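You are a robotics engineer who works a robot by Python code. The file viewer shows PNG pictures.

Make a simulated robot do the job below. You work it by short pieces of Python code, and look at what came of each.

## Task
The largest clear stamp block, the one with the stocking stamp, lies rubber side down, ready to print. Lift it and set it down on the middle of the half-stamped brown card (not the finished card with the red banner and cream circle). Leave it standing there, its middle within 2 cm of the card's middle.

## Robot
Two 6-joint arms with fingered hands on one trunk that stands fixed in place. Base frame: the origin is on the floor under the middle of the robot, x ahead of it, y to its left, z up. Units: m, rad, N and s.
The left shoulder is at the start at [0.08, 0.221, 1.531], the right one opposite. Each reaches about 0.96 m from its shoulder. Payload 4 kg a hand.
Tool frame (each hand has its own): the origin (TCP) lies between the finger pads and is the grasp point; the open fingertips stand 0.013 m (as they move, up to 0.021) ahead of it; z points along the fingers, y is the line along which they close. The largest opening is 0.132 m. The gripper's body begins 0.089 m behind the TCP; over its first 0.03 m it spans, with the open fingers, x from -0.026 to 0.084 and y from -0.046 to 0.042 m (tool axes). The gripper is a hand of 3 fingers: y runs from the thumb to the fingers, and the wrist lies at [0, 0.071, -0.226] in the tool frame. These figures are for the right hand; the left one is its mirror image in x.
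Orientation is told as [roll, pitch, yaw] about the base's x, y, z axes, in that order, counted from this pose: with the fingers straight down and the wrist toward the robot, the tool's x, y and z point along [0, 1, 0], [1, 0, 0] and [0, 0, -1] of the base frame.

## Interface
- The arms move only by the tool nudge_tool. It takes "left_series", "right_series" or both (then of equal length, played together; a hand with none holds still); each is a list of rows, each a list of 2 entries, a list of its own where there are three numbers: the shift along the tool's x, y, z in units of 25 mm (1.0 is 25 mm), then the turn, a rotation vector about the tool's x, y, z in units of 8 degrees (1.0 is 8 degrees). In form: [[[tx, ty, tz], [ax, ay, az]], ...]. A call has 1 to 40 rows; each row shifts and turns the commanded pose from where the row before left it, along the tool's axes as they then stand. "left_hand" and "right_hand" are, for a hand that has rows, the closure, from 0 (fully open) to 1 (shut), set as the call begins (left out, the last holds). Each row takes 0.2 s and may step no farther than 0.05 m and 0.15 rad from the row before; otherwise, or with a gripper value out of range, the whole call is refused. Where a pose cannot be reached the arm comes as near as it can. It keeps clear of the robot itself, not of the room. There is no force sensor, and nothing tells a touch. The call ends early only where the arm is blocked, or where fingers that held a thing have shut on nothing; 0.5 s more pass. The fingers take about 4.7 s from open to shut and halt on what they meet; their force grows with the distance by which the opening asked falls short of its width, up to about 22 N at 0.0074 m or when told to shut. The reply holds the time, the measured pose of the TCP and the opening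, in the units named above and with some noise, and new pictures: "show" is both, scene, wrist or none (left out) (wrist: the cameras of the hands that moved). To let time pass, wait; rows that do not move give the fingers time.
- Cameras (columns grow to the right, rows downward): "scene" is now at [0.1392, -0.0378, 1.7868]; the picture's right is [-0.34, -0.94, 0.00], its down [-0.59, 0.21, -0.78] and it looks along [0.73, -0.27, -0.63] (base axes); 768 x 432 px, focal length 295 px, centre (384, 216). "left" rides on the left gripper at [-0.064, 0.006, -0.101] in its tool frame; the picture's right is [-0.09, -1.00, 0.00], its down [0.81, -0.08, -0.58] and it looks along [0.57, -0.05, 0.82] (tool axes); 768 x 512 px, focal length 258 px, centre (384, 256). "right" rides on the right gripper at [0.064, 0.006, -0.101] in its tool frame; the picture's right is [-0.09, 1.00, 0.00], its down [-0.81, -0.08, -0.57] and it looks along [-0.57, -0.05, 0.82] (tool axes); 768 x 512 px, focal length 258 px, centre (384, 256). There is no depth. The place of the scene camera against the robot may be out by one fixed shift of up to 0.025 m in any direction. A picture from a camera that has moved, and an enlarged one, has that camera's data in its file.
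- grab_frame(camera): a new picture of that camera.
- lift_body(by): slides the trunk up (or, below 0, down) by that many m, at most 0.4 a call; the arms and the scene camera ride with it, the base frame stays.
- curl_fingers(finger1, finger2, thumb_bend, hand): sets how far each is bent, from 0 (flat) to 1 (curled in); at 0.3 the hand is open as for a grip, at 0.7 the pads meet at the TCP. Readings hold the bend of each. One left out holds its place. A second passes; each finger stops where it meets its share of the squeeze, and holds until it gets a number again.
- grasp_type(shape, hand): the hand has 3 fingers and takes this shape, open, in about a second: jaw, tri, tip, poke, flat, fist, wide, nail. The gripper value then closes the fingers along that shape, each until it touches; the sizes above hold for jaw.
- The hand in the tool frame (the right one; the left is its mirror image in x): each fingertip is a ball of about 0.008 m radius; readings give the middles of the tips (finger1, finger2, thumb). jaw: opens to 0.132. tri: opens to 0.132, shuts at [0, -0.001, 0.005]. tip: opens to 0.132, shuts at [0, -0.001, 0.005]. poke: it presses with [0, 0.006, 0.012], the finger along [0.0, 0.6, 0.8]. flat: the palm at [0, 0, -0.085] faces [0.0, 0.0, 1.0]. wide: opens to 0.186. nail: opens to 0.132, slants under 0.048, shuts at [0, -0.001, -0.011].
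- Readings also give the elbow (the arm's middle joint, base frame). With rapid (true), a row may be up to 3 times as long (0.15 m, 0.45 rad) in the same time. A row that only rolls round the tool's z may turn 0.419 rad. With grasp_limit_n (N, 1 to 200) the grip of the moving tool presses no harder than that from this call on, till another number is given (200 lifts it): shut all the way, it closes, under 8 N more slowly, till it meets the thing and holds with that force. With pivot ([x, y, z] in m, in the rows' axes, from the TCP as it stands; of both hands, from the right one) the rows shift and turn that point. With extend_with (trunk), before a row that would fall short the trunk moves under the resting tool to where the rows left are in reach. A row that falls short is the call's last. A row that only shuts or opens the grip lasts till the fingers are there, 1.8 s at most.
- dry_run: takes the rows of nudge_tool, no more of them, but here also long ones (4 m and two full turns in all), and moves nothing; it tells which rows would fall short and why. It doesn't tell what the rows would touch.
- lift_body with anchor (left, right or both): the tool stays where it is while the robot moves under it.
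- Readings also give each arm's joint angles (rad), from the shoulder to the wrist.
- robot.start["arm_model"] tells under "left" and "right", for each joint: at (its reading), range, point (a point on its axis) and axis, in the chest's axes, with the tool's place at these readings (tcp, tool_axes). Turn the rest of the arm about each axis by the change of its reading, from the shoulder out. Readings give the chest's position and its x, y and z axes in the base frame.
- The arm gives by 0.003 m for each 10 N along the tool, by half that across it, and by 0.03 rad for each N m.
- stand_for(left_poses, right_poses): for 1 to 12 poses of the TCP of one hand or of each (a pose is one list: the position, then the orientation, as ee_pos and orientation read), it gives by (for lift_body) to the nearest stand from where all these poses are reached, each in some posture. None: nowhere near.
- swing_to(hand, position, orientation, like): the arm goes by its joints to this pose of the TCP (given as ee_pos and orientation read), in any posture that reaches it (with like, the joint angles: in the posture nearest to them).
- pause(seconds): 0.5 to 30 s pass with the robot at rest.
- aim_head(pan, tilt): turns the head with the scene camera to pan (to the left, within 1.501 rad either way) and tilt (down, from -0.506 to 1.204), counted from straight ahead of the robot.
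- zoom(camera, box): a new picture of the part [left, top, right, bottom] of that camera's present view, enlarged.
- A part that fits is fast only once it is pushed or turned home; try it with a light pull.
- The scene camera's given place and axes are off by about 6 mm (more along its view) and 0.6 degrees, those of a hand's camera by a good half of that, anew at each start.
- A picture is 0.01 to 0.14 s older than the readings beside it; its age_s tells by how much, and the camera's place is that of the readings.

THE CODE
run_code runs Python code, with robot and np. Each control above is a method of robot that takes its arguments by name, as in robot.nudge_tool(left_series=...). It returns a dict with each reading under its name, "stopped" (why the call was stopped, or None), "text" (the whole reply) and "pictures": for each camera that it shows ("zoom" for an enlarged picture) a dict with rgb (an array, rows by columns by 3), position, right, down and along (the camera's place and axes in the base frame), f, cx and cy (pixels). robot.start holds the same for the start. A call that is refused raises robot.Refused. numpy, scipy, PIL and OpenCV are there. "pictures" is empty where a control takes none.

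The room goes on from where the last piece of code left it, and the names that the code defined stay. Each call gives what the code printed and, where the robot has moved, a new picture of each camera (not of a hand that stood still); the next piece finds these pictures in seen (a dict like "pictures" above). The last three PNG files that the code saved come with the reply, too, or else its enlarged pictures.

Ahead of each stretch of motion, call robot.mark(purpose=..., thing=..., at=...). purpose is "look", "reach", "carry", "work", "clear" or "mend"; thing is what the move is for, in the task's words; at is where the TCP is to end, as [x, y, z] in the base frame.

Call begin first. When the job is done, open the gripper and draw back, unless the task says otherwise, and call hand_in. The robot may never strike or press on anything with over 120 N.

Request:
begin()

```text
The code runs in /workdir/runs/start0.
clock: 0.0
left_ee_pos: [0.6054, 0.2201, 0.9506]
left_orientation: [0.002, -0.497, 0.0]
left_finger_gap: 0.1321
left_shape: jaw
left_bend: [0.3, 0.3, 0.3]
left_fingertips: [[-0.0125, 0.0743, 0.0054], [0.012, 0.0748, 0.0043], [-0.0005, -0.0756, 0.0041]]
left_joint angles: [0.0, 0.257, 0.0, 1.442, 0.0, -1.895, 0.0]
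left_elbow: [0.2131, 0.2205, 1.1811]
right_ee_pos: [0.6287, -0.2622, 0.9491]
right_orientation: [0.001, 0.002, 0.002]
right_finger_gap: 0.1316
right_shape: jaw
right_bend: [0.3, 0.3, 0.3]
right_fingertips: [[0.0123, 0.0738, 0.0049], [-0.0116, 0.0728, 0.0051], [0.0, -0.0752, 0.0045]]
right_joint angles: [0.066, 0.796, 0.0, 0.531, -0.047, -2.023, -0.072]
right_elbow: [0.3745, -0.243, 1.2965]
trunk travel left (down, up): [-0.784, 0.056]
chest position: [0.0039, 0.0, 1.5306]
chest axes: [[1.0, -0.0002, -0.0032], [0.0002, 1.0, 0.0001], [0.0032, -0.0001, 1.0]]
head pan, tilt: [-0.347, 0.675]
at 0 s; pictures: scene, right, left
```

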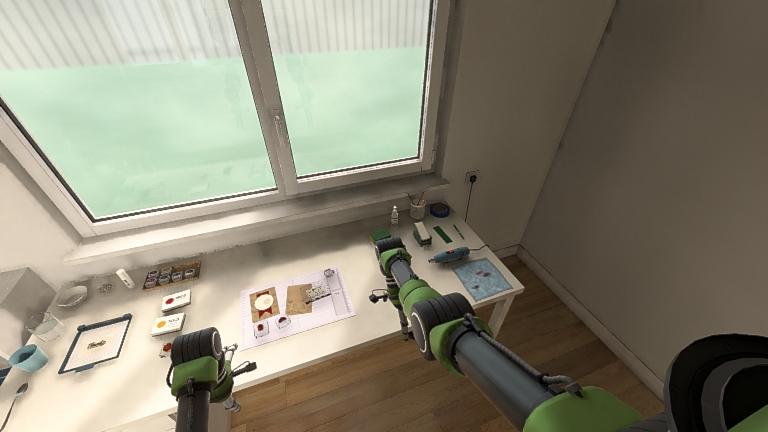

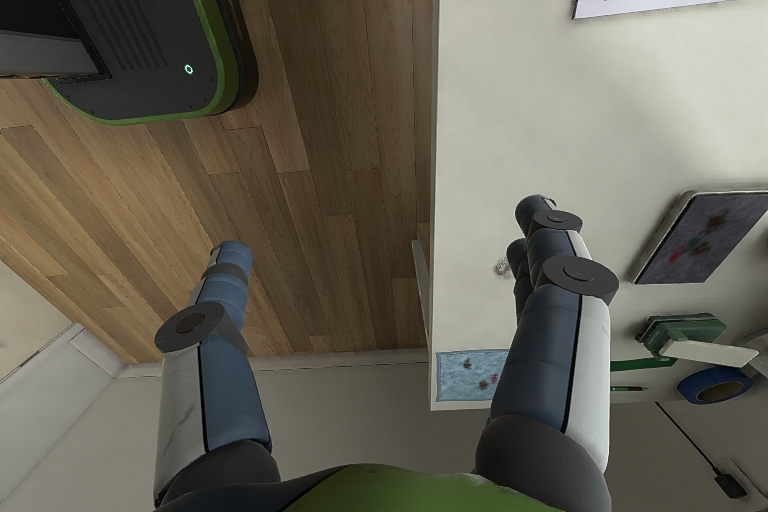

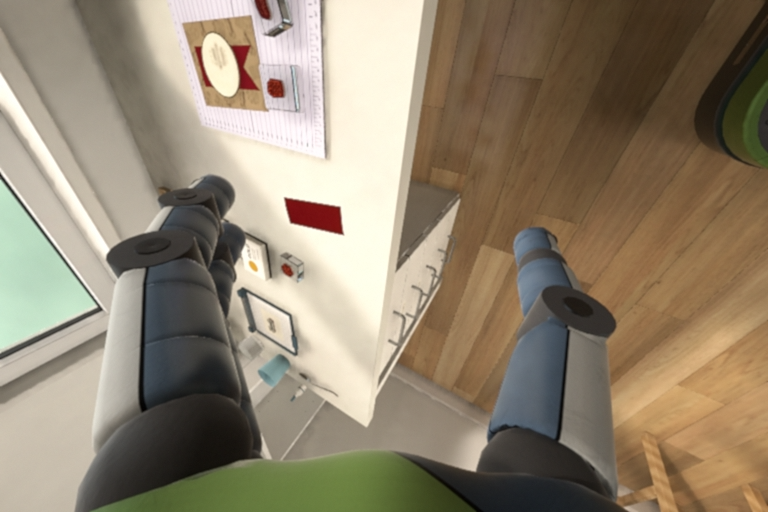

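```python
print(robot.start.keys())
for k,p in robot.start['pictures'].items():
    print(k,{a:b for a,b in p.items() if a!='rgb'})
z=robot.zoom(camera='scene',box=[235,255,363,351])
print(z['text'])
z1=z['pictures']['zoom']; print({a:b for a,b in z1.items() if a!='rgb'}, z1['rgb'].shape)
z=robot.zoom(camera='scene',box=[280,262,352,318])
z2=z['pictures']['zoom']
```

```text
dict_keys(['stopped', 'text', 'clock', 'left_ee_pos', 'left_orientation', 'left_finger_gap', 'left_shape', 'left_bend', 'left_fingertips', 'left_joint angles', 'left_elbow', 'right_ee_pos', 'right_orientation', 'right_finger_gap', 'right_shape', 'right_bend', 'right_fingertips', 'right_joint angles', 'right_elbow', 'trunk travel left (down, up)', 'chest position', 'chest axes', 'head pan, tilt', 'pictures', 'arm_model'])
scene {'position': array([ 0.1392, -0.0378,  1.7868]), 'right': array([-0.3413, -0.9399,  0.001 ]), 'down': array([-0.5903,  0.2136, -0.7784]), 'along': array([ 0.7314, -0.2663, -0.6278]), 'f': 294.8, 'cx': 384.0, 'cy': 216.0, 'age_s': 0.086}
right {'position': array([ 0.6349, -0.1968,  1.051 ]), 'right': array([ 0.9958, -0.0922, -0.0019]), 'down': array([-0.0744, -0.8151,  0.5746]), 'along': array([-0.0546, -0.572 , -0.8185]), 'f': 257.9, 'cx': 384.0, 'cy': 256.0, 'age_s': 0.068}
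left {'position': array([0.5636, 0.1554, 1.0422]), 'right': array([-0.8749, -0.0923, -0.4754]), 'down': array([-0.3407,  0.8151,  0.4685]), 'along': array([ 0.3443,  0.5719, -0.7446]), 'f': 257.9, 'cx': 384.0, 'cy': 256.0, 'age_s': 0.075}
4.50 times; it has an f, cx and cy of its own
{'position': array([ 0.1392, -0.0378,  1.7868]), 'right': array([-0.3413, -0.9399,  0.001 ]), 'down': array([-0.5903,  0.2136, -0.7784]), 'along': array([ 0.7314, -0.2663, -0.6278]), 'f': 1326.8, 'cx': 766.5, 'cy': -175.5, 'age_s': 0.086} (432, 768, 3)
at 0 s; pictures: 002_zoom.png, 003_zoom.png
```

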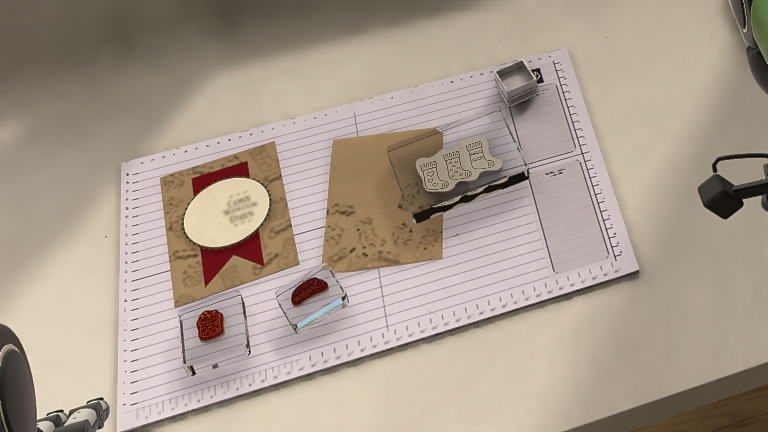

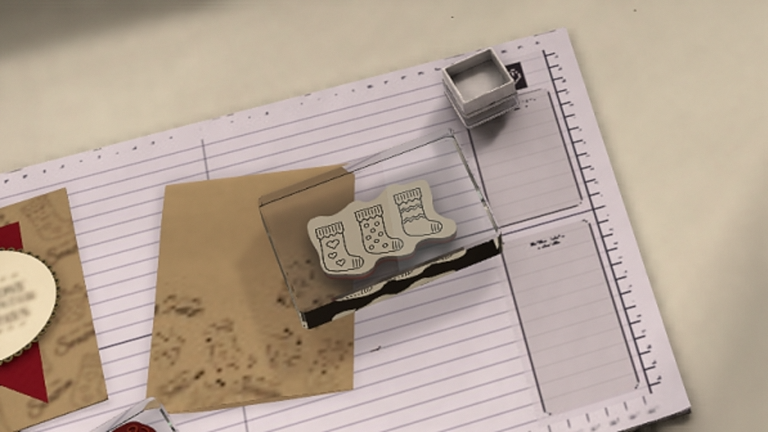

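```python
from PIL import Image
def ray(p,u,v):
    d=p['along']+p['right']*(u-p['cx'])/p['f']+p['down']*(v-p['cy'])/p['f']
    return np.array(p['position']),d/np.linalg.norm(d)
def tri(*obs):
    A=np.zeros((3,3));b=np.zeros(3)
    rs=[ray(*o) for o in obs]
    for o,d in rs:
        M=np.eye(3)-np.outer(d,d);A+=M;b+=M@o
    x=np.linalg.solve(A,b)
    return x,[np.linalg.norm(np.cross(x-o,d)) for o,d in rs]
def onz(p,u,v,z):
    o,d=ray(p,u,v);return o+d*(z-o[2])/d[2]
def proj(p,x):
    r=np.array(x)-p['position'];return np.array([p['cx']+p['f']*(r@p['right'])/(r@p['along']),p['cy']+p['f']*(r@p['down'])/(r@p['along'])])
P=robot.start['pictures']
print(tri((z1,121,162),(P['left'],202,125)))
print(tri((z1,118,434),(P['left'],326,158)))
print(tri((z1,639,272),(P['right'],574,18)))
zl=robot.zoom(camera='left',box=[150,0,390,160])['pictures']['zoom']
zr=robot.zoom(camera='right',box=[528,0,768,160])['pictures']['zoom']
z3=robot.zoom(camera='scene',box=[190,255,382,363])['pictures']['zoom']
```

```text
(array([1.07294482, 0.26207864, 0.75314835]), [np.float64(0.006713877658378505), np.float64(0.006713877658378467)])
(array([0.79005562, 0.25767826, 0.76540167]), [np.float64(0.006290080036142698), np.float64(0.006290080036142617)])
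(array([ 0.83721334, -0.16634739,  0.6863339 ]), [np.float64(0.00034369077869378476), np.float64(0.00034369077869367027)])
at 0 s; pictures: 004_zoom.png, 005_zoom.png, 006_zoom.png
```

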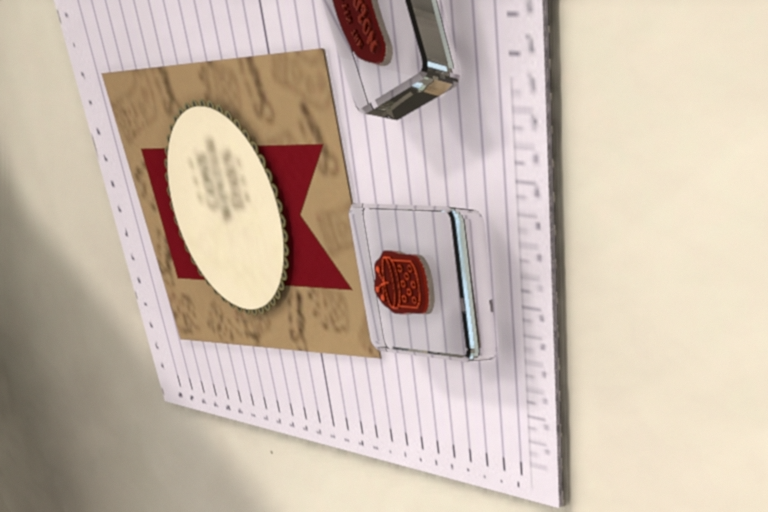

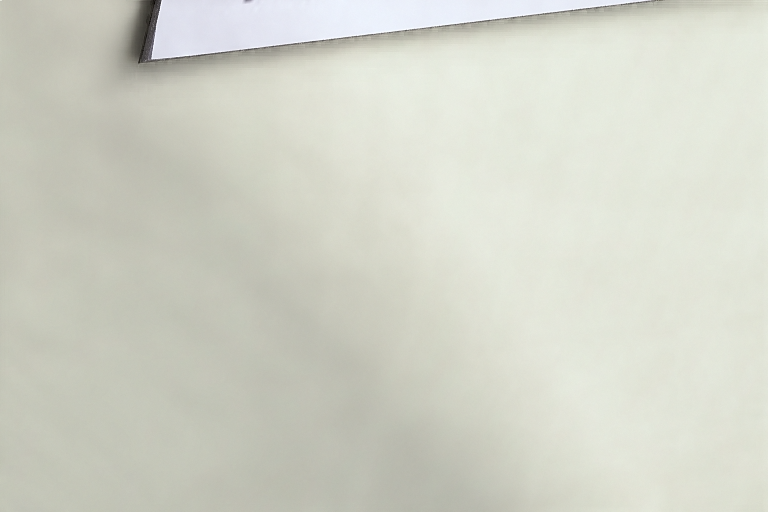

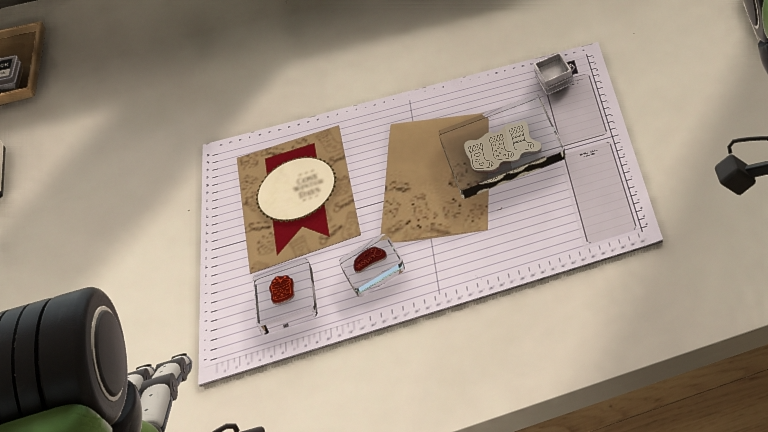

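```python
z4=robot.zoom(camera='scene',box=[192,340,320,412])['pictures']['zoom']
z5=robot.zoom(camera='scene',box=[352,190,544,345])['pictures']['zoom']
zr2=robot.zoom(camera='right',box=[400,180,768,425])['pictures']['zoom']
```

```text
at 0 s; pictures: 007_zoom.png, 008_zoom.png, 009_zoom.png
```

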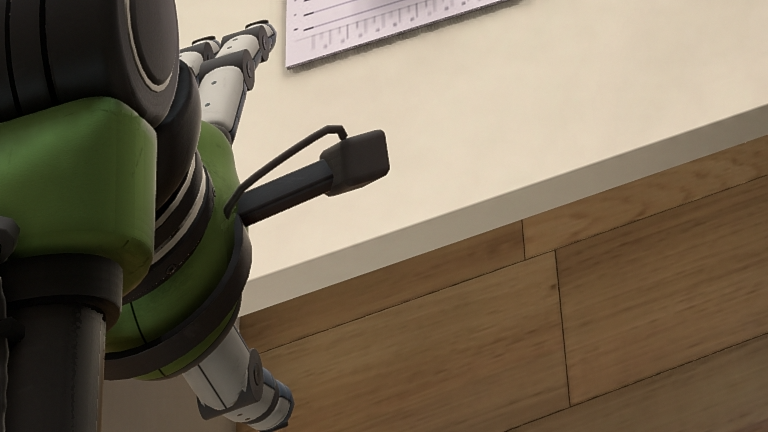

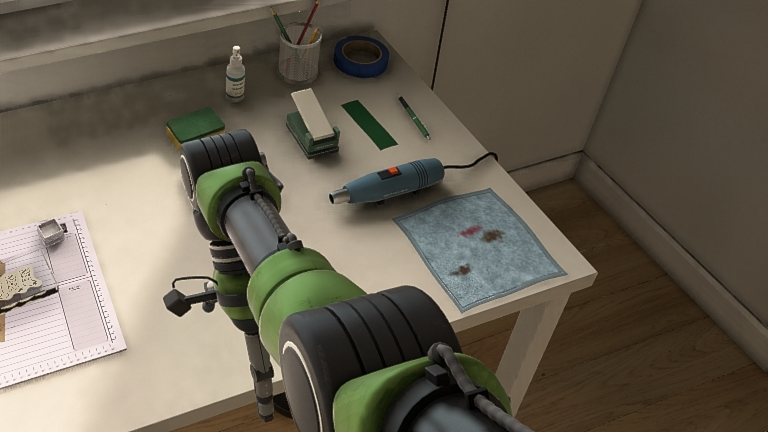

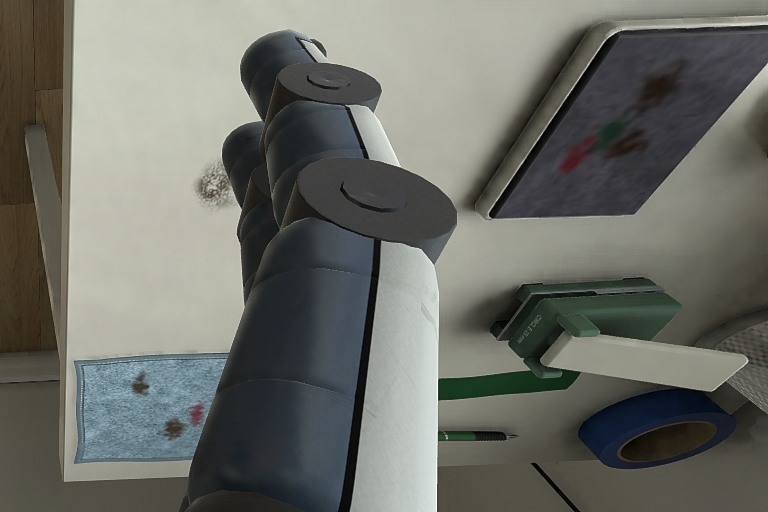

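```python
from scipy.optimize import least_squares
from scipy.spatial.transform import Rotation as Rot
R0=np.array([[0,1,0],[1,0,0],[0,0,-1.]]).T
def Rm(o): return Rot.from_euler('xyz',o).as_matrix()@R0
def adj(p,c):
    q=dict(p);R=Rot.from_rotvec(c[3:]).as_matrix()
    q['position']=np.array(p['position'])+c[:3]
    for k in('right','down','along'): q[k]=R@p[k]
    return q
S=robot.start
L=[((zl,165,401),(z3,203,144),1),((zl,559,505),(z3,198,384),1),((zl,103,73),(z1,275,141),1),((zl,323,48),(z1,299,264),1),((zl,380,358),(z1,174,307),1),((zl,181,339),(z1,160,177),1),
((zl,323,144),(z1,264,265),1),((zl,351,290),(z1,204,287),1),((zl,301,213),(z1,234,255),1),((zl,142,149),(z1,247,160),1)]
Rr=[((zr,151,59),(z1,639,270),1),((zr2,75,360),(z5,461,312),0),((zr2,76,463),(z5,567,275),0),((zr2,65,481),(z5,597,272),0),((zr2,140,383),(z5,462,270),0),((zr2,174,428),(z5,492,236),0),((zr2,518,436),(z5,398,94),1)]
RL=Rm(S['left_orientation']);tl=[np.array(S['left_ee_pos'])+RL@np.array(t) for t in S['left_fingertips']]
RR=Rm(S['right_orientation']);tr=[np.array(S['right_ee_pos'])+RR@np.array(t) for t in S['right_fingertips']]
print([proj(z4,t) for t in tl],proj(z4,P['left']['position']),[proj(z5,t) for t in tr],proj(z5,P['right']['position']))
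def res(x):
    cs,cl,cr,h=x[:6],x[6:12],x[12:18],x[18]
    r=list(cs[:3]/0.014)+list(cs[3:]/0.008)+list(cl[:3]/0.003)+list(cl[3:]/0.005)+list(cr[:3]/0.003)+list(cr[3:]/0.005)
    for lst,c in((L,cl),(Rr,cr)):
        for a,b,m in lst:
            X=onz(adj(b[0],cs),b[1],b[2],h+0.004*m)
            r+=list((proj(adj(a[0],c),X)-a[1:])/2.5)
    return np.array(r)
s=least_squares(res,np.r_[np.zeros(18),0.74]);np.set_printoptions(precision=4,suppress=True)
print(s.x,s.fun[18:]);print(np.sqrt(np.diag(np.linalg.inv(s.jac.T@s.jac))))
cs=s.x[:6];h=s.x[18]
print([proj(adj(z4,cs),t) for t in tl],proj(adj(z4,cs),P['left']['position']),[proj(adj(z5,cs),t) for t in tr],proj(adj(z5,cs),P['right']['position']))
```

```text
[array([271.17196826,  31.28328026]), array([213.896585  ,  47.52623758]), array([284.89456397, 396.31677228])] [355.19045023 157.92009311] [array([210.64566068, 301.71616462]), array([229.28398008, 296.80957487]), array([269.03490092, 407.07669992])] [186.18952006 305.88394241]
[-0.0002 -0.0087 -0.006  -0.0014 -0.0057 -0.0015 -0.0021  0.0003  0.0003
  0.     -0.0003 -0.0003  0.0021  0.0001 -0.      0.0028  0.0025 -0.0016
  0.7402] [-0.2294 -0.1184  0.1151  0.2818 -0.101  -0.0468  0.2415 -0.0988  0.0435
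 -0.0127  0.0147 -0.0357 -0.5006 -0.2414  0.5613  0.1943  0.299  -0.0411
 -0.3053  0.2699  0.0003 -0.1571  0.966   0.2842 -0.5127 -0.6602 -0.2067
  0.1418  1.0705  0.7369  0.2134  0.1286 -1.1882 -0.2157]
[0.0073 0.0067 0.0086 0.0052 0.0053 0.0037 0.0024 0.0027 0.0025 0.0043
 0.0037 0.0037 0.0025 0.0027 0.0025 0.0038 0.0038 0.0038 0.0042]
[array([244.237 ,  44.5982]), array([186.1006,  61.1515]), array([255.8121, 414.897 ])] [325.5756 172.7986] [array([203.5599, 305.8476]), array([222.3722, 300.87  ]), array([261.8213, 412.1176])] [177.866  309.9409]
at 0 s; pictures: none, as the robot has not moved
```

```python
Z2=adj(z2,cs);Z1=adj(z1,cs)
Image.fromarray(z2['rgb'][100:360,230:540]).resize((1240,1040),Image.LANCZOS).save('b.png')
card=np.array([onz(Z1,u,v,0.745) for u,v in[(333,139),(443,127),(443,258),(321,273)]])
print(card,card.mean(0),[np.linalg.norm(card[i]-card[i-1]) for i in range(4)])
for zt in(0.765,0.775):
    blk=np.array([onz(Z2,u,v,zt) for u,v in[(258,198),(453,129),(501,232),(303,312)]])
    print(blk,blk.mean(0),[np.linalg.norm(blk[i]-blk[i-1]) for i in range(4)])
print([onz(Z2,u,v,0.749) for u,v in[(308,328),(499,252)]])
print('cube',[onz(Z2,u,v,0.77) for u,v in[(443,68),(490,47),(515,82),(466,104)]],onz(Z2,467,129,0.745))
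print('small',[onz(Z1,u,v,0.765) for u,v in[(275,291),(328,264),(349,297),(296,326)]])
```

```text
[[ 1.0455  0.0678  0.745 ]
 [ 1.0237 -0.0343  0.745 ]
 [ 0.8778 -0.0106  0.745 ]
 [ 0.8995  0.0927  0.745 ]] [0.9616 0.0289 0.745 ] [np.float64(0.14814183014379004), np.float64(0.10442011132145552), np.float64(0.14777986929374784), np.float64(0.10548724346454058)]
[[ 1.001   0.0188  0.765 ]
 [ 1.012  -0.0911  0.765 ]
 [ 0.933  -0.1017  0.765 ]
 [ 0.9183  0.0064  0.765 ]] [ 0.9661 -0.0419  0.765 ] [np.float64(0.0835844890168585), np.float64(0.110502666180682), np.float64(0.07971494688392182), np.float64(0.10913278519734002)]
[[ 0.9925  0.0182  0.775 ]
 [ 1.0034 -0.0907  0.775 ]
 [ 0.9252 -0.1012  0.775 ]
 [ 0.9107  0.0059  0.775 ]] [ 0.9579 -0.0419  0.775 ] [np.float64(0.08276161807276945), np.float64(0.10941479169207792), np.float64(0.07893017073260587), np.float64(0.10805839688627086)]
[array([0.9197, 0.0062, 0.749 ]), array([ 0.9328, -0.0988,  0.749 ])]
cube [array([ 1.054 , -0.0942,  0.77  ]), array([ 1.0605, -0.1231,  0.77  ]), array([ 1.0294, -0.1311,  0.77  ]), array([ 1.023 , -0.1014,  0.77  ])] [ 1.0264 -0.0996  0.745 ]
small [array([0.8804, 0.1285, 0.765 ]), array([0.8917, 0.0834, 0.765 ]), array([0.853 , 0.0699, 0.765 ]), array([0.8407, 0.1143, 0.765 ])]
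at 0 s; pictures: b.png
```

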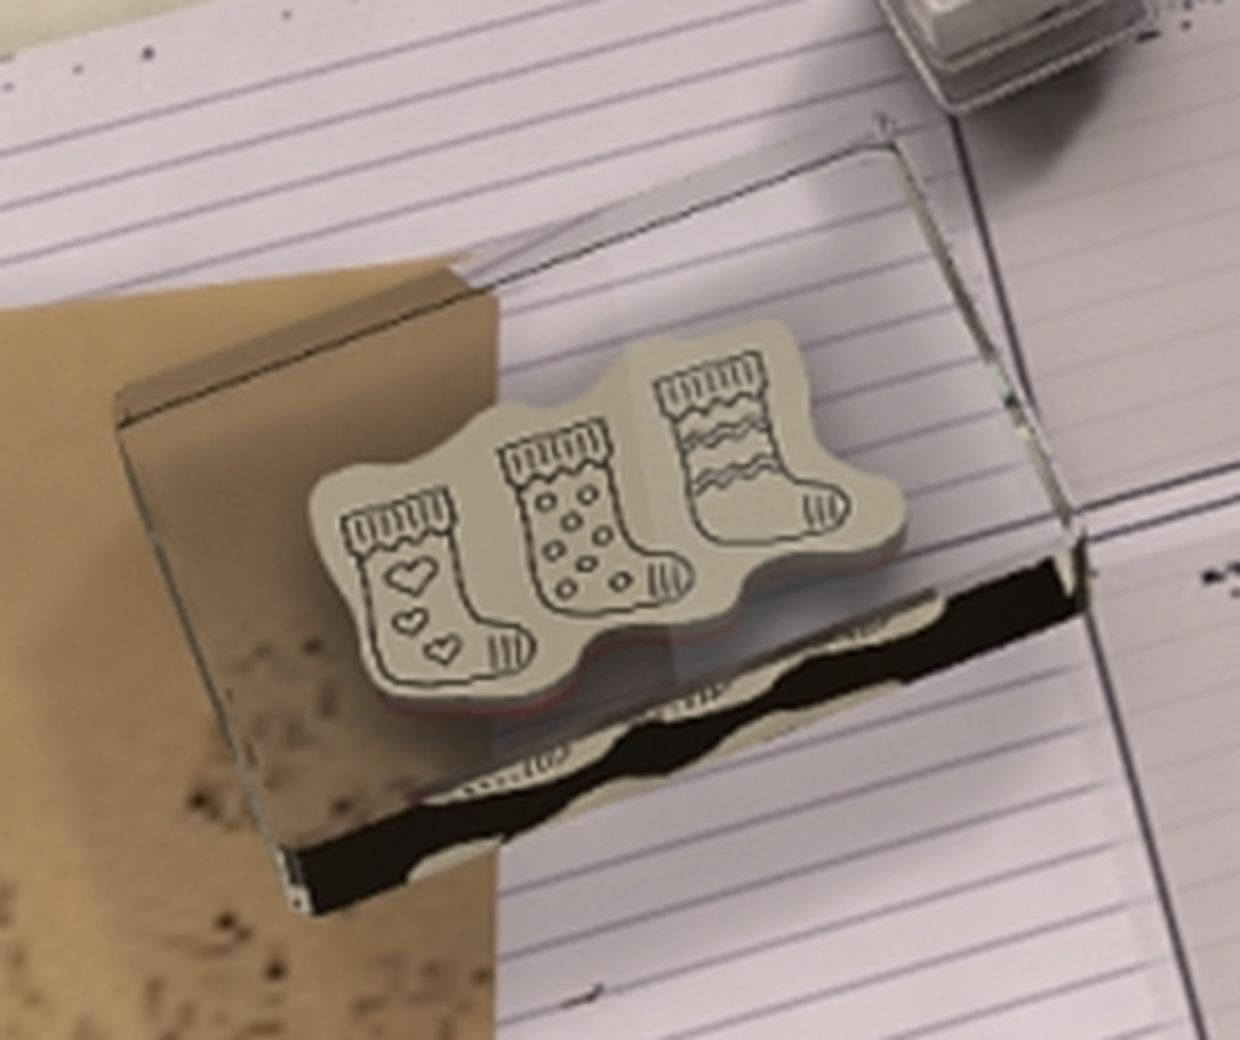

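```python
import json
am=robot.start['arm_model'];print(json.dumps(am['right'],default=lambda a:a.tolist()))
def ori(R): return Rot.from_matrix(R@R0.T).as_euler('xyz')
yaw=np.radians(6.7)
def Rg(yw,tilt_y=0,tilt_x=0):
    return Rot.from_euler('z',yw).as_matrix()@R0@Rot.from_euler('y',tilt_y).as_matrix()@Rot.from_euler('x',tilt_x).as_matrix()
for hand in('right','left'):
  for name,R in [('x0',Rg(yaw)),('x roll+20',Rg(yaw,0.35)),('x roll-20',Rg(yaw,-0.35)),('x pitch5',Rg(yaw,0,-0.087)),('x pitch10',Rg(yaw,0,-0.17)),('y+90',Rg(yaw+np.pi/2)),('y-90',Rg(yaw-np.pi/2)),('y+90 t',Rg(yaw+np.pi/2,-0.4)),('y-90 t',Rg(yaw-np.pi/2,0.4)),('180',Rg(yaw+np.pi))]:
    o=list(ori(R))
    poses=[[0.963,-0.042,0.762]+o,[0.963,-0.042,0.83]+o,[0.962,0.029,0.762]+o,[0.962,0.029,0.83]+o]
    try:
        r=robot.stand_for(**{hand+'_poses':poses});print(hand,name,R[:,2],r['text'])
    except Exception as e: print(hand,name,e)
```

```text
{"at": [0.0658, 0.79639, 0.0, 0.53145, -0.0466, -2.02266, -0.07069], "range": [[-1.8675, 1.8675], [-1.15192, 2.16421], [0.0, 0.0], [0.03491, 2.56563], [-2.86234, 2.86234], [-2.00713, 2.00713], [-3.00197, 3.00197]], "point": [[0.0747, -0.2206, 0.104], [0.075, -0.2206, 0.0004], [0.1555, -0.2259, -0.078], [0.3698, -0.24, -0.2337], [0.4668, -0.2464, -0.2966], [0.6923, -0.2612, -0.3518], [0.6476, -0.2612, -0.4057]], "axis": [[0.0032, -0.0001, -1.0], [-0.0657, -0.9978, -0.0001], [0.0, 0.0, 0.0], [-0.0657, -0.9978, -0.0001], [0.9693, -0.0638, -0.2374], [-0.0546, -0.9975, 0.0451], [-0.6389, 0.0002, -0.7693]], "slides": [false, false, false, false, false, false, false], "tcp": [0.6227, -0.2612, -0.5778], "tool_axes": [[0.0002, 1.0, 0.0], [1.0, -0.0002, 0.0051], [0.0051, 0.0, -1.0]]}
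right x0 [ 0.  0. -1.] by: None
right x roll+20 [-0.04    0.3406 -0.9394] by: None
right x roll-20 [ 0.04   -0.3406 -0.9394] by: None
right x pitch5 [ 0.0863  0.0101 -0.9962] by: None
right x pitch10 [ 0.168   0.0197 -0.9856] by: None
right y+90 [ 0.  0. -1.] by: None
right y-90 [ 0.  0. -1.] by: None
right y+90 t [ 0.3868  0.0454 -0.9211] by: None
right y-90 t [ 0.3868  0.0454 -0.9211] by: None
right 180 [ 0.  0. -1.] by: None
left x0 [ 0.  0. -1.] by: None
left x roll+20 [-0.04    0.3406 -0.9394] by: None
left x roll-20 [ 0.04   -0.3406 -0.9394] by: None
left x pitch5 [ 0.0863  0.0101 -0.9962] by: None
left x pitch10 [ 0.168   0.0197 -0.9856] by: None
left y+90 [ 0.  0. -1.] by: None
left y-90 [ 0.  0. -1.] by: None
left y+90 t [ 0.3868  0.0454 -0.9211] by: None
left y-90 t [ 0.3868  0.0454 -0.9211] by: None
left 180 [ 0.  0. -1.] by: None
at 0 s; pictures: scene
```

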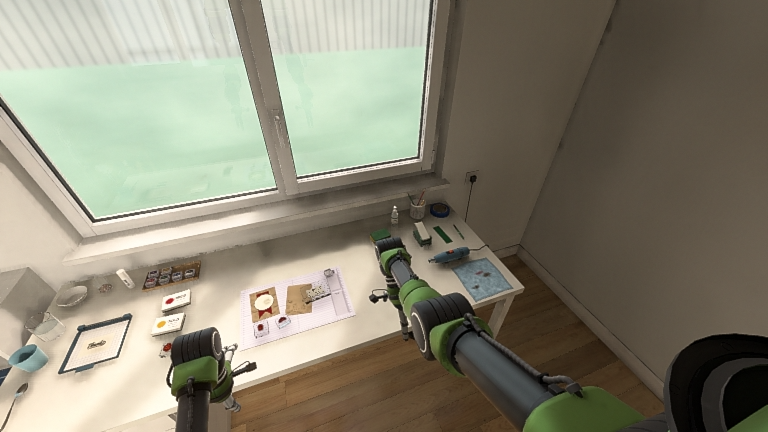

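```python
cl=s.x[6:12];cr=s.x[12:18]
print('edge',[onz(adj(P['left'],cl),u,v,0.74) for u,v in[(424,0),(385,270),(366,425)]],[onz(adj(P['right'],cr),u,v,0.74) for u,v in[(439,0),(435,300)]])
for zz in (0.2,0.3):
    print('base',[onz(P['right'],u,v,zz) for u,v in[(240,70),(215,112),(110,124)]],[onz(P['left'],u,v,zz) for u,v in[(715,110),(735,158),(767,168)]])
def G(yw_deg,th_deg,roll_deg=0):
    return Rg(np.radians(yw_deg-90),np.radians(th_deg))@Rot.from_euler('z',np.radians(roll_deg)).as_matrix()
print(G(6.7,60))
for th in(50,55,58,60,63,66):
    o=list(ori(G(6.7,th)));o2=list(ori(G(-7,th)))
    a=robot.stand_for(right_poses=[[0.963,-0.042,0.765]+o,[0.963,-0.042,0.80]+o])['text']
    b=robot.stand_for(right_poses=[[0.962,0.029,0.765]+o2,[0.962,0.029,0.80]+o2])['text']
    print(th,a,b)
```

```text
edge [array([0.6905, 0.0964, 0.74  ]), array([0.697, 0.414, 0.74 ]), array([0.6981, 0.9879, 0.74  ])] [array([ 0.6881, -0.1472,  0.74  ]), array([ 0.6914, -0.5095,  0.74  ])]
base [array([ 0.2501, -0.1503,  0.2   ]), array([ 0.1372, -0.239 ,  0.2   ]), array([-0.1884, -0.2404,  0.2   ])] [array([0.2591, 0.1512, 0.2   ]), array([0.1789, 0.2287, 0.2   ]), array([0.125 , 0.2373, 0.2   ])]
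base [array([ 0.2954, -0.1557,  0.3   ]), array([ 0.1957, -0.2341,  0.3   ]), array([-0.0917, -0.2352,  0.3   ])] [array([0.2953, 0.1517, 0.3   ]), array([0.2246, 0.22  , 0.3   ]), array([0.1771, 0.2276, 0.3   ])]
[[ 0.4966  0.1167  0.8601]
 [ 0.0583 -0.9932  0.101 ]
 [ 0.866   0.     -0.5   ]]
50 by: None by: None
55 by: None by: None
58 by: None by: None
60 by: None by: None
63 by: None by: None
66 by: None by: None
at 0 s; pictures: scene
```

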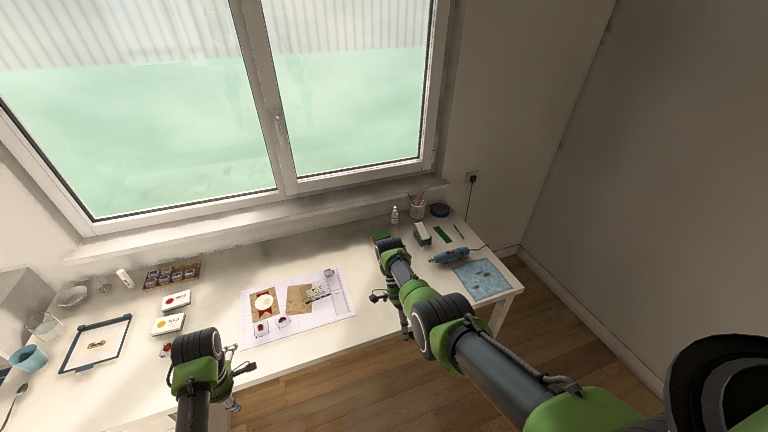

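```python
def fk(q,hand='right'):
    m=am[hand];T=np.eye(4);pts=[]
    for i in range(7):
        a=np.array(m['axis'][i]);p=np.array(m['point'][i])
        pts.append(T[:3,:3]@p+T[:3,3])
        if np.linalg.norm(a)<.5: continue
        R=Rot.from_rotvec(a/np.linalg.norm(a)*(q[i]-m['at'][i])).as_matrix()
        M=np.eye(4);M[:3,:3]=R;M[:3,3]=p-R@p;T=T@M
    return T[:3,:3]@np.array(m['tcp'])+T[:3,3],T[:3,:3]@np.array(m['tool_axes']).T,np.array(pts)
CA=np.array(S['chest axes']).T
def ik(p,R,cz,q0,hand='right'):
    c=np.array([0.0039,0,cz]);idx=[0,1,3,4,5,6];rg=np.array(am[hand]['range'])[idx]
    def full(x):
        q=np.zeros(7);q[idx]=x;return q
    def f(x):
        pp,RR_,_=fk(full(x),hand);return np.r_[CA@pp+c-p,0.2*Rot.from_matrix(CA@RR_@R.T).as_rotvec()]
    r=least_squares(f,np.clip(np.array(q0)[idx],rg[:,0]+1e-3,rg[:,1]-1e-3),bounds=(rg[:,0],rg[:,1]))
    q=full(r.x);return q,np.linalg.norm(r.fun),fk(q,hand)[2]@CA.T+c
for th in(50,55,58,60,63,66,70):
    o=list(ori(G(6.7,th)));o2=list(ori(G(-7,th)))
    a=robot.stand_for(right_poses=[[0.963,-0.042,0.765+.55]+o,[0.963,-0.042,0.80+.55]+o])['text']
    b=robot.stand_for(right_poses=[[0.962,0.029,0.765+.55]+o2,[0.962,0.029,0.80+.55]+o2])['text']
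    print(th,a,b)
    for p,R in(([0.963,-0.042,0.765],G(6.7,th)),([0.962,0.029,0.765],G(-7,th))):
        q,e,pts=ik(np.array(p),R,0.92,[-0.1,1.2,0.6,-1,-0.7,0]);print('   ',q,round(e,4),pts[3],pts[5])
```

```text
50 by: None by: None
Traceback (most recent call last):
  File "code8", line 25, in <module>
    q,e,pts=ik(np.array(p),R,0.92,[-0.1,1.2,0.6,-1,-0.7,0]);print('   ',q,round(e,4),pts[3],pts[5])
            ~~^^^^^^^^^^^^^^^^^^^^^^^^^^^^^^^^^^^^^^^^^^^^^
  File "code8", line 17, in ik
    r=least_squares(f,np.clip(np.array(q0)[idx],rg[:,0]+1e-3,rg[:,1]-1e-3),bounds=(rg[:,0],rg[:,1]))
                              ~~~~~~~~~~~~^^^^^
IndexError: index 6 is out of bounds for axis 0 with size 6
at 0 s; pictures: scene
```

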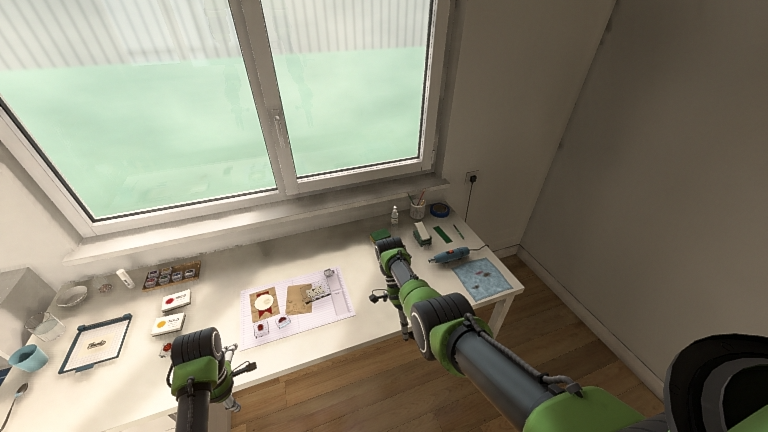

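```python
for th in(55,58,60,63,66,70,75):
    o=list(ori(G(6.7,th)));o2=list(ori(G(-7,th)))
    a=robot.stand_for(right_poses=[[0.963,-0.042,0.765+.55]+o,[0.963,-0.042,0.80+.55]+o])['text']
    b=robot.stand_for(right_poses=[[0.962,0.029,0.765+.55]+o2,[0.962,0.029,0.80+.55]+o2])['text']
    print(th,a,b)
    for p,R in(([0.963,-0.042,0.765],G(6.7,th)),([0.962,0.029,0.765],G(-7,th))):
        q,e,pts=ik(np.array(p),R,0.92,[-0.1,1.2,0,0.6,-1,-0.7,0]);print('   ',q,round(e,4),pts[3],pts[5])
```

```text
55 by: None by: None
    [-0.122   1.3055  0.      0.4801  0.8484 -1.021   1.0394] 0.0 [ 0.448  -0.1754  0.8585] [ 0.7877 -0.1338  0.8944]
    [-0.2844  1.3936  0.      0.296   0.5694 -0.6879  1.3553] 0.0 [ 0.4396 -0.1152  0.8915] [ 0.7699 -0.0187  0.8944]
58 by: None by: None
    [-0.1221  1.2409  0.      0.5859  0.8534 -1.0136  1.0294] 0.0 [ 0.4433 -0.176   0.8347] [ 0.7812 -0.1346  0.8845]
    [-0.288   1.2945  0.      0.4743  0.5288 -0.7143  1.3809] 0.0 [ 0.4348 -0.1153  0.8545] [ 0.7634 -0.0179  0.8845]
60 by: None by: None
    [-0.1221  1.2065  0.      0.6373  0.8617 -1.002   1.0135] 0.0 [ 0.4401 -0.1764  0.8221] [ 0.7772 -0.1351  0.8778]
    [-0.2903  1.2546  0.      0.5376  0.5203 -0.7072  1.3734] 0.0 [ 0.4317 -0.1153  0.8397] [ 0.7594 -0.0174  0.8778]
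63 by: None by: None
    [-0.1221  1.1624  0.      0.6978  0.8795 -0.9788  0.9806] 0.0 [ 0.4355 -0.1769  0.8061] [ 0.7716 -0.1357  0.8674]
    [-0.2935  1.2066  0.      0.6067  0.5168 -0.6847  1.3503] 0.0 [ 0.4273 -0.1154  0.8221] [ 0.7538 -0.0167  0.8674]
66 by: None by: None
    [-0.1222  1.1247  0.      0.744   0.9029 -0.9512  0.9389] 0.0 [ 0.431  -0.1775  0.7927] [ 0.7665 -0.1363  0.8567]
    [-0.2965  1.1672  0.      0.6567  0.5215 -0.6535  1.3171] 0.0 [ 0.423  -0.1156  0.8078] [ 0.7488 -0.0161  0.8567]
70 by: None by: None
    [-0.1222  1.0817  0.      0.7884  0.9432 -0.91    0.871 ] 0.0 [ 0.4252 -0.1781  0.7775] [ 0.7607 -0.137   0.8421]
    [-0.2999  1.1235  0.      0.7032  0.5401 -0.603   1.2591] 0.0 [ 0.4176 -0.1159  0.7923] [ 0.7429 -0.0154  0.8421]
75 by: -0.1 by: None
    [-0.1223  1.0379  0.      0.8216  1.0096 -0.8552  0.7659] 0.0 [ 0.4187 -0.1789  0.7624] [ 0.7548 -0.1377  0.8234]
    [-0.3034  1.0801  0.      0.7364  0.5872 -0.5299  1.161 ] 0.0 [ 0.4116 -0.1165  0.777 ] [ 0.737  -0.0147  0.8234]
at 0 s; pictures: scene
```

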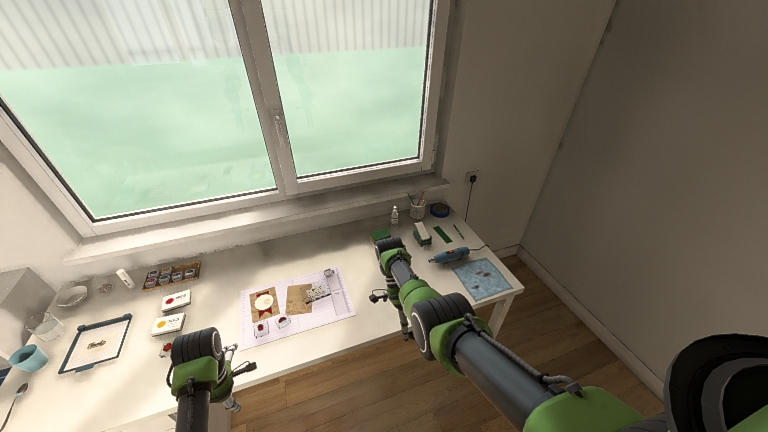

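```python
from scipy.spatial.transform import Slerp
def rows_from(p,R,poses):
    rows=[]
    for p2,R2 in poses:
        rows.append([[float(v) for v in R.T@(np.array(p2)-p)/0.025],[float(v) for v in Rot.from_matrix(R.T@R2).as_rotvec()/np.radians(8)]])
        p,R=np.array(p2),R2
    return rows
def seg(p,R,p2,R2,n,ease=True):
    sl=Slerp([0,1],Rot.from_matrix([R,R2]));out=[]
    for i in range(1,n+1):
        t=i/n
        if ease: t=0.4*t+0.6*(3*t*t-2*t**3)
        t=min(t,1.0)
        out.append((np.array(p)+(np.array(p2)-p)*t,sl(t).as_matrix()))
    return out
pR=np.array(S['right_ee_pos']);pL=np.array(S['left_ee_pos'])
up=np.array([0,0,1.5306-0.92])
for th in(52,55,58,60,63):
    poses=[(np.array([0.78,-0.07,0.88])+up,G(6.7,th)),(np.array([0.963,-0.042,0.80])+up,G(6.7,th)),(np.array([0.963,-0.042,0.765])+up,G(6.7,th)),(np.array([0.962,0.029,0.80])+up,G(-7,th)),(np.array([0.962,0.029,0.765])+up,G(-7,th)),(np.array([0.970,0.029,0.765])+up,G(-7,th))]
    print(th,robot.dry_run(right_series=rows_from(pR,RR,poses))['text'])
```

```text
52 right hand would fall short: row 1, 2, 3, 4, 6 (row 1: joint 5 at its end (1 is at the shoulder); short by 0.592 m and 1.676 rad; no clear posture reaches the last pose from here; with extend_with the robot looks for a place from which the rows are in reach)
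right fingertips at the last pose, as now bent (base frame): [[0.97, -0.045, 1.384], [0.955, -0.043, 1.365], [0.98, 0.104, 1.375]]
55 right hand would fall short: row 1, 2, 3, 4, 6 (row 1: joint 5 at its end (1 is at the shoulder); short by 0.592 m and 1.693 rad; no clear posture reaches the last pose from here; with extend_with the robot looks for a place from which the rows are in reach)
right fingertips at the last pose, as now bent (base frame): [[0.97, -0.045, 1.385], [0.956, -0.044, 1.365], [0.98, 0.104, 1.375]]
58 right hand would fall short: row 1, 2, 3, 4 (row 1: joint 5 at its end (1 is at the shoulder); short by 0.592 m and 1.71 rad; another posture of the arm reaches the last pose; with extend_with the robot looks for a place from which the rows are in reach)
right fingertips at the last pose, as now bent (base frame): [[0.969, -0.045, 1.385], [0.956, -0.044, 1.365], [0.98, 0.104, 1.375]]
60 right hand would fall short: row 1, 2, 3, 4 (row 1: joint 5 at its end (1 is at the shoulder); short by 0.592 m and 1.728 rad; another posture of the arm reaches the last pose; with extend_with the robot looks for a place from which the rows are in reach)
right fingertips at the last pose, as now bent (base frame): [[0.969, -0.045, 1.386], [0.957, -0.044, 1.365], [0.981, 0.104, 1.376]]
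63 right hand would fall short: row 1, 2, 3, 4 (row 1: joint 5 at its end (1 is at the shoulder); short by 0.592 m and 1.763 rad; another posture of the arm reaches the last pose; with extend_with the robot looks for a place from which the rows are in reach)
right fingertips at the last pose, as now bent (base frame): [[0.968, -0.045, 1.386], [0.958, -0.044, 1.365], [0.981, 0.103, 1.376]]
at 0 s; pictures: scene
```

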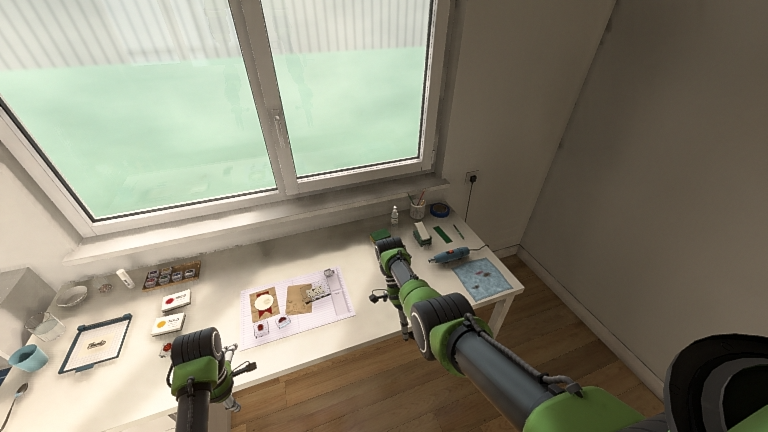

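```python
pA=np.array([0.74,-0.068,0.92])
for th in(55,58,60,63):
    poses=[(pA,G(6.7,th)),(pA+up,G(6.7,th)),(np.array([0.963,-0.042,0.80])+up,G(6.7,th)),(np.array([0.963,-0.042,0.765])+up,G(6.7,th)),(np.array([0.962,0.029,0.80])+up,G(-7,th)),(np.array([0.962,0.029,0.765])+up,G(-7,th)),(np.array([0.970,0.029,0.765])+up,G(-7,th))]
    print(th,robot.dry_run(right_series=rows_from(pR,RR,poses))['text'])
q=S['right_joint angles']
for p,R in seg(pR,RR,pA,G(6.7,60),16):
    q,e,pts=ik(p,R,1.5306,q);print(q,round(e,4),pts[3],pts[5])
for cz in np.linspace(1.53,0.92,7):
    q,e,pts=ik(p,R,cz,q);print(cz,q,round(e,4),pts[3],pts[5])
```

```text
55 right hand would fall short: row 7 (row 7: the arm is stretched; short by 0.004 m and 0.0 rad; no clear posture reaches the last pose from here; with extend_with the robot looks for a place from which the rows are in reach)
right fingertips at the last pose, as now bent (base frame): [[0.97, -0.045, 1.385], [0.956, -0.044, 1.365], [0.98, 0.104, 1.375]]
58 every row is in reach
right fingertips at the last pose, as now bent (base frame): [[0.969, -0.045, 1.385], [0.956, -0.044, 1.365], [0.98, 0.103, 1.375]]
60 every row is in reach
right fingertips at the last pose, as now bent (base frame): [[0.969, -0.045, 1.386], [0.957, -0.044, 1.365], [0.981, 0.103, 1.376]]
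63 every row is in reach
right fingertips at the last pose, as now bent (base frame): [[0.968, -0.045, 1.386], [0.958, -0.044, 1.365], [0.981, 0.103, 1.376]]
[ 0.0715  0.8276  0.      0.467   0.002  -1.9718 -0.0422] 0.0 [ 0.38   -0.2422  1.305 ] [ 0.6978 -0.2651  1.1752]
[ 0.0776  0.7979  0.      0.5249  0.0705 -1.9682  0.0007] 0.0 [ 0.373  -0.2436  1.2962] [ 0.6943 -0.2686  1.1754]
[ 0.0843  0.7625  0.      0.5897  0.1545 -1.9544  0.0553] 0.0 [ 0.3644 -0.2448  1.2858] [ 0.6889 -0.2723  1.1746]
[ 0.0907  0.7219  0.      0.6582  0.2496 -1.9268  0.1187] 0.0 [ 0.3541 -0.2457  1.2744] [ 0.6813 -0.2755  1.1723]
[ 0.0955  0.6768  0.      0.7269  0.3509 -1.882   0.1868] 0.0 [ 0.3422 -0.2459  1.2622] [ 0.6716 -0.2775  1.1679]
[ 0.0975  0.6284  0.      0.7925  0.4536 -1.8178  0.2545] 0.0 [ 0.3289 -0.2451  1.2497] [ 0.6598 -0.2776  1.1611]
[ 0.0954  0.5784  0.      0.8514  0.5537 -1.7334  0.3171] 0.0 [ 0.3147 -0.2432  1.2375] [ 0.6464 -0.275   1.1519]
[ 0.0879  0.5288  0.      0.9     0.649  -1.6298  0.3702] 0.0 [ 0.3001 -0.2402  1.2261] [ 0.632  -0.2695  1.1402]
[ 0.0741  0.4823  0.      0.9353  0.7394 -1.5095  0.4105] 0.0 [ 0.2859 -0.236   1.2161] [ 0.6172 -0.2607  1.1265]
[ 0.0535  0.4416  0.      0.955   0.8266 -1.3769  0.4355] 0.0 [ 0.2733 -0.2311  1.208 ] [ 0.603  -0.2488  1.1113]
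[ 0.0268  0.4091  0.      0.9578  0.9137 -1.2375  0.4432] 0.0 [ 0.2629 -0.2256  1.2018] [ 0.59   -0.2344  1.0954]
[-0.0048  0.3868  0.      0.9439  1.0047 -1.0985  0.4314] 0.0 [ 0.2556 -0.2198  1.1978] [ 0.5787 -0.2183  1.0796]
[-0.0389  0.3753  0.      0.9153  1.1028 -0.9678  0.3986] 0.0 [ 0.2516 -0.2139  1.1958] [ 0.5695 -0.2016  1.0647]
[-0.0724  0.3737  0.      0.876   1.2089 -0.8536  0.3452] 0.0 [ 0.2507 -0.2082  1.1955] [ 0.5624 -0.1857  1.0515]
[-0.1021  0.3794  0.      0.8321  1.3178 -0.7633  0.2767] 0.0 [ 0.2522 -0.2029  1.1965] [ 0.5574 -0.1717  1.0407]
[-0.1249  0.3883  0.      0.7922  1.4153 -0.7015  0.2075] 0.0 [ 0.2547 -0.1986  1.198 ] [ 0.5542 -0.1611  1.0328]
1.53 [-0.1249  0.3869  0.      0.7964  1.4121 -0.7019  0.2118] 0.0 [ 0.2542 -0.1986  1.1972] [ 0.5542 -0.1611  1.0328]
1.4283333333333335 [-0.1249  0.2733  0.      1.2773  1.0456 -0.8285  0.7138] 0.0 [ 0.2157 -0.2035  1.0776] [ 0.5542 -0.1611  1.0328]
1.3266666666666667 [-0.1248  0.2781  0.      1.5671  0.8592 -1.0008  1.0168] 0.0 [ 0.2173 -0.2033  0.9766] [ 0.5542 -0.1611  1.0328]
1.225 [-0.1248  0.3584  0.      1.7594  0.7571 -1.19    1.2382] 0.0 [ 0.2448 -0.1998  0.8873] [ 0.5542 -0.1611  1.0328]
1.1233333333333333 [-0.1248  0.5029  0.      1.8704  0.7067 -1.3806  1.4159] 0.0 [ 0.2913 -0.194   0.8132] [ 0.5542 -0.1611  1.0328]
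1.0216666666666667 [-0.1248  0.6988  0.      1.9018  0.6915 -1.5549  1.5627] 0.0 [ 0.3471 -0.187   0.7592] [ 0.5542 -0.1611  1.0328]
0.92 [-0.1248  0.9287  0.      1.8532  0.6978 -1.6943  1.6788] 0.0 [ 0.3995 -0.1805  0.726 ] [ 0.5542 -0.1611  1.0328]
at 0 s; pictures: scene
```

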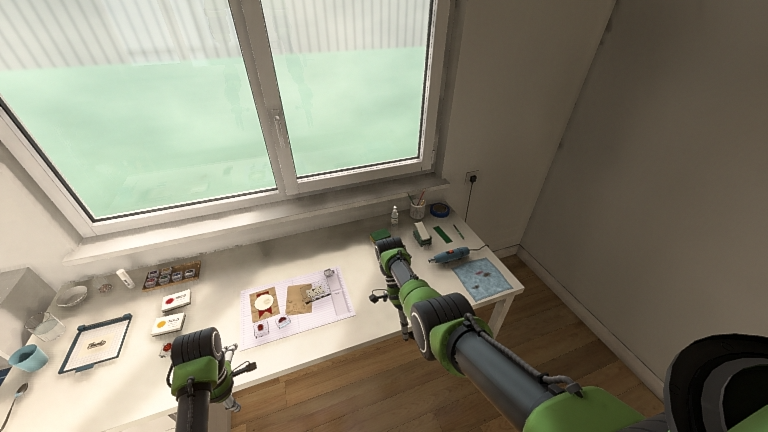

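```python
pA=np.array([0.76,-0.066,0.91]);RA=G(6.7,58)
rs=rows_from(pR,RR,seg(pR,RR,pA,RA,17))
pL2=pL+np.array([-0.06,0,0])
ls=rows_from(pL,RL,seg(pL,RL,pL2,RL,17))
print(max(np.linalg.norm(r[1])*np.radians(8) for r in rs))
d=robot.dry_run(right_series=rs,left_series=ls);print(d['text'])
if 'short' not in d['text']:
    robot.mark(purpose='reach',thing='largest clear stamp block (stocking stamp)',at=[float(v) for v in pA])
    r=robot.nudge_tool(right_series=rs,left_series=ls);print(r['text'])
```

```text
0.13134951536320338
every row is in reach
left fingertips at the last pose, as now bent (base frame): [[0.612, 0.209, 0.982], [0.612, 0.233, 0.982], [0.481, 0.221, 0.912]]
right fingertips at the last pose, as now bent (base frame): [[0.777, -0.138, 0.919], [0.765, -0.139, 0.899], [0.753, 0.009, 0.909]]
clock: 4.8
left_ee_pos: [0.5458, 0.2208, 0.9511]
left_orientation: [-0.001, -0.498, 0.0]
left_finger_gap: 0.1321
left_shape: jaw
left_bend: [0.3, 0.3, 0.3]
left_fingertips: [[-0.0125, 0.0743, 0.0054], [0.012, 0.0748, 0.0043], [-0.0005, -0.0756, 0.0041]]
left_joint angles: [0.0, 0.094, 0.0, 1.655, 0.0, -1.946, 0.0]
left_elbow: [0.1525, 0.2213, 1.1629]
right_ee_pos: [0.7597, -0.0649, 0.912]
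right_orientation: [1.016, -0.004, -1.458]
right_finger_gap: 0.1316
right_shape: jaw
right_bend: [0.3, 0.3, 0.3]
right_fingertips: [[0.0123, 0.0738, 0.0049], [-0.0116, 0.0728, 0.0051], [0.0, -0.0752, 0.0045]]
right_joint angles: [-0.129, 0.475, 0.0, 0.651, 1.443, -0.689, 0.171]
right_elbow: [0.2839, -0.1944, 1.2164]
left joints allow a turn about the tool's z of: [2.967, -2.967]
right joints allow a turn about the tool's z of: [0.873, -3.142]
trunk travel left (down, up): [-0.784, 0.056]
chest position: [0.0042, 0.0005, 1.5311]
chest axes: [[1.0, 0.0, -0.0025], [0.0, 1.0, -0.0002], [0.0025, 0.0002, 1.0]]
head pan, tilt: [-0.347, 0.675]
at 5 s; pictures: scene, right, left
```

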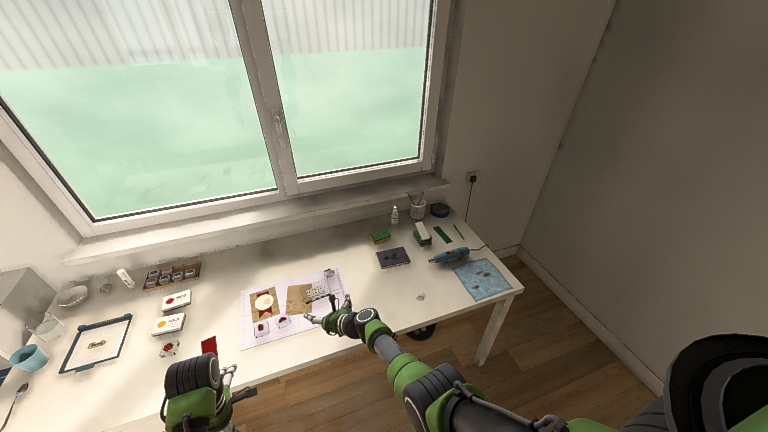

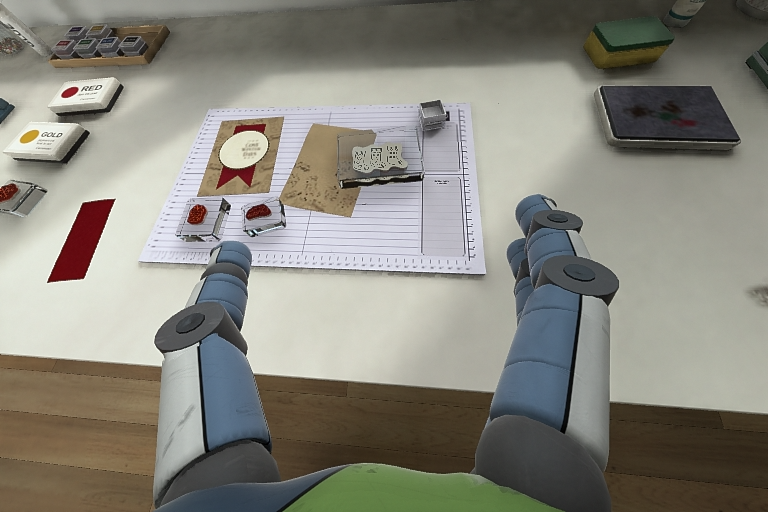

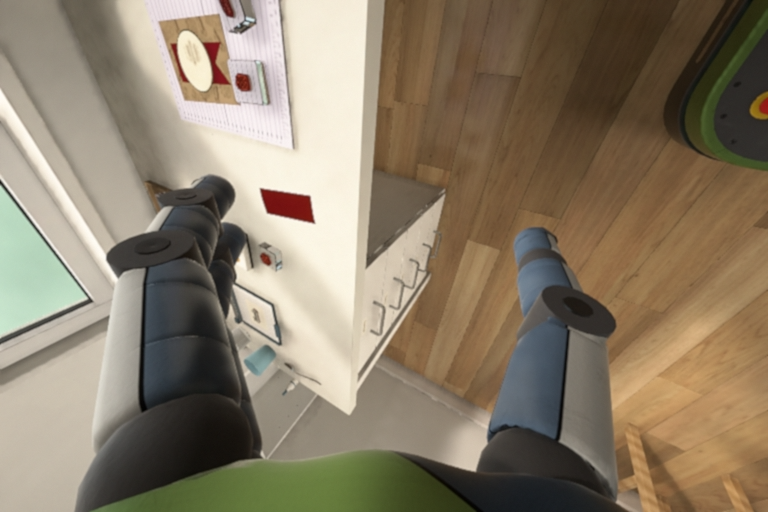

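```python
A_r=seen['right'];A_l=seen['left'];rA=r
za=robot.zoom(camera='right',box=[270,95,462,223])['pictures']['zoom']
zb=robot.zoom(camera='right',box=[125,60,509,316])['pictures']['zoom']
zs=robot.zoom(camera='scene',box=[285,280,385,336])['pictures']['zoom']
RAm=Rm(r['right_orientation']);tA=[np.array(r['right_ee_pos'])+RAm@np.array(t) for t in r['right_fingertips']]
print([proj(adj(zs,cs),t) for t in tA],[proj(A_r,t) for t in tA])
```

```text
[array([465.6629, 122.5839]), array([477.022 , 171.0565]), array([150.052 , 277.5838])] [array([549.5384, 201.6815]), array([533.9643, 246.5134]), array([236.6798, 250.6917])]
at 5 s; pictures: 076_zoom.png, 077_zoom.png, 078_zoom.png
```

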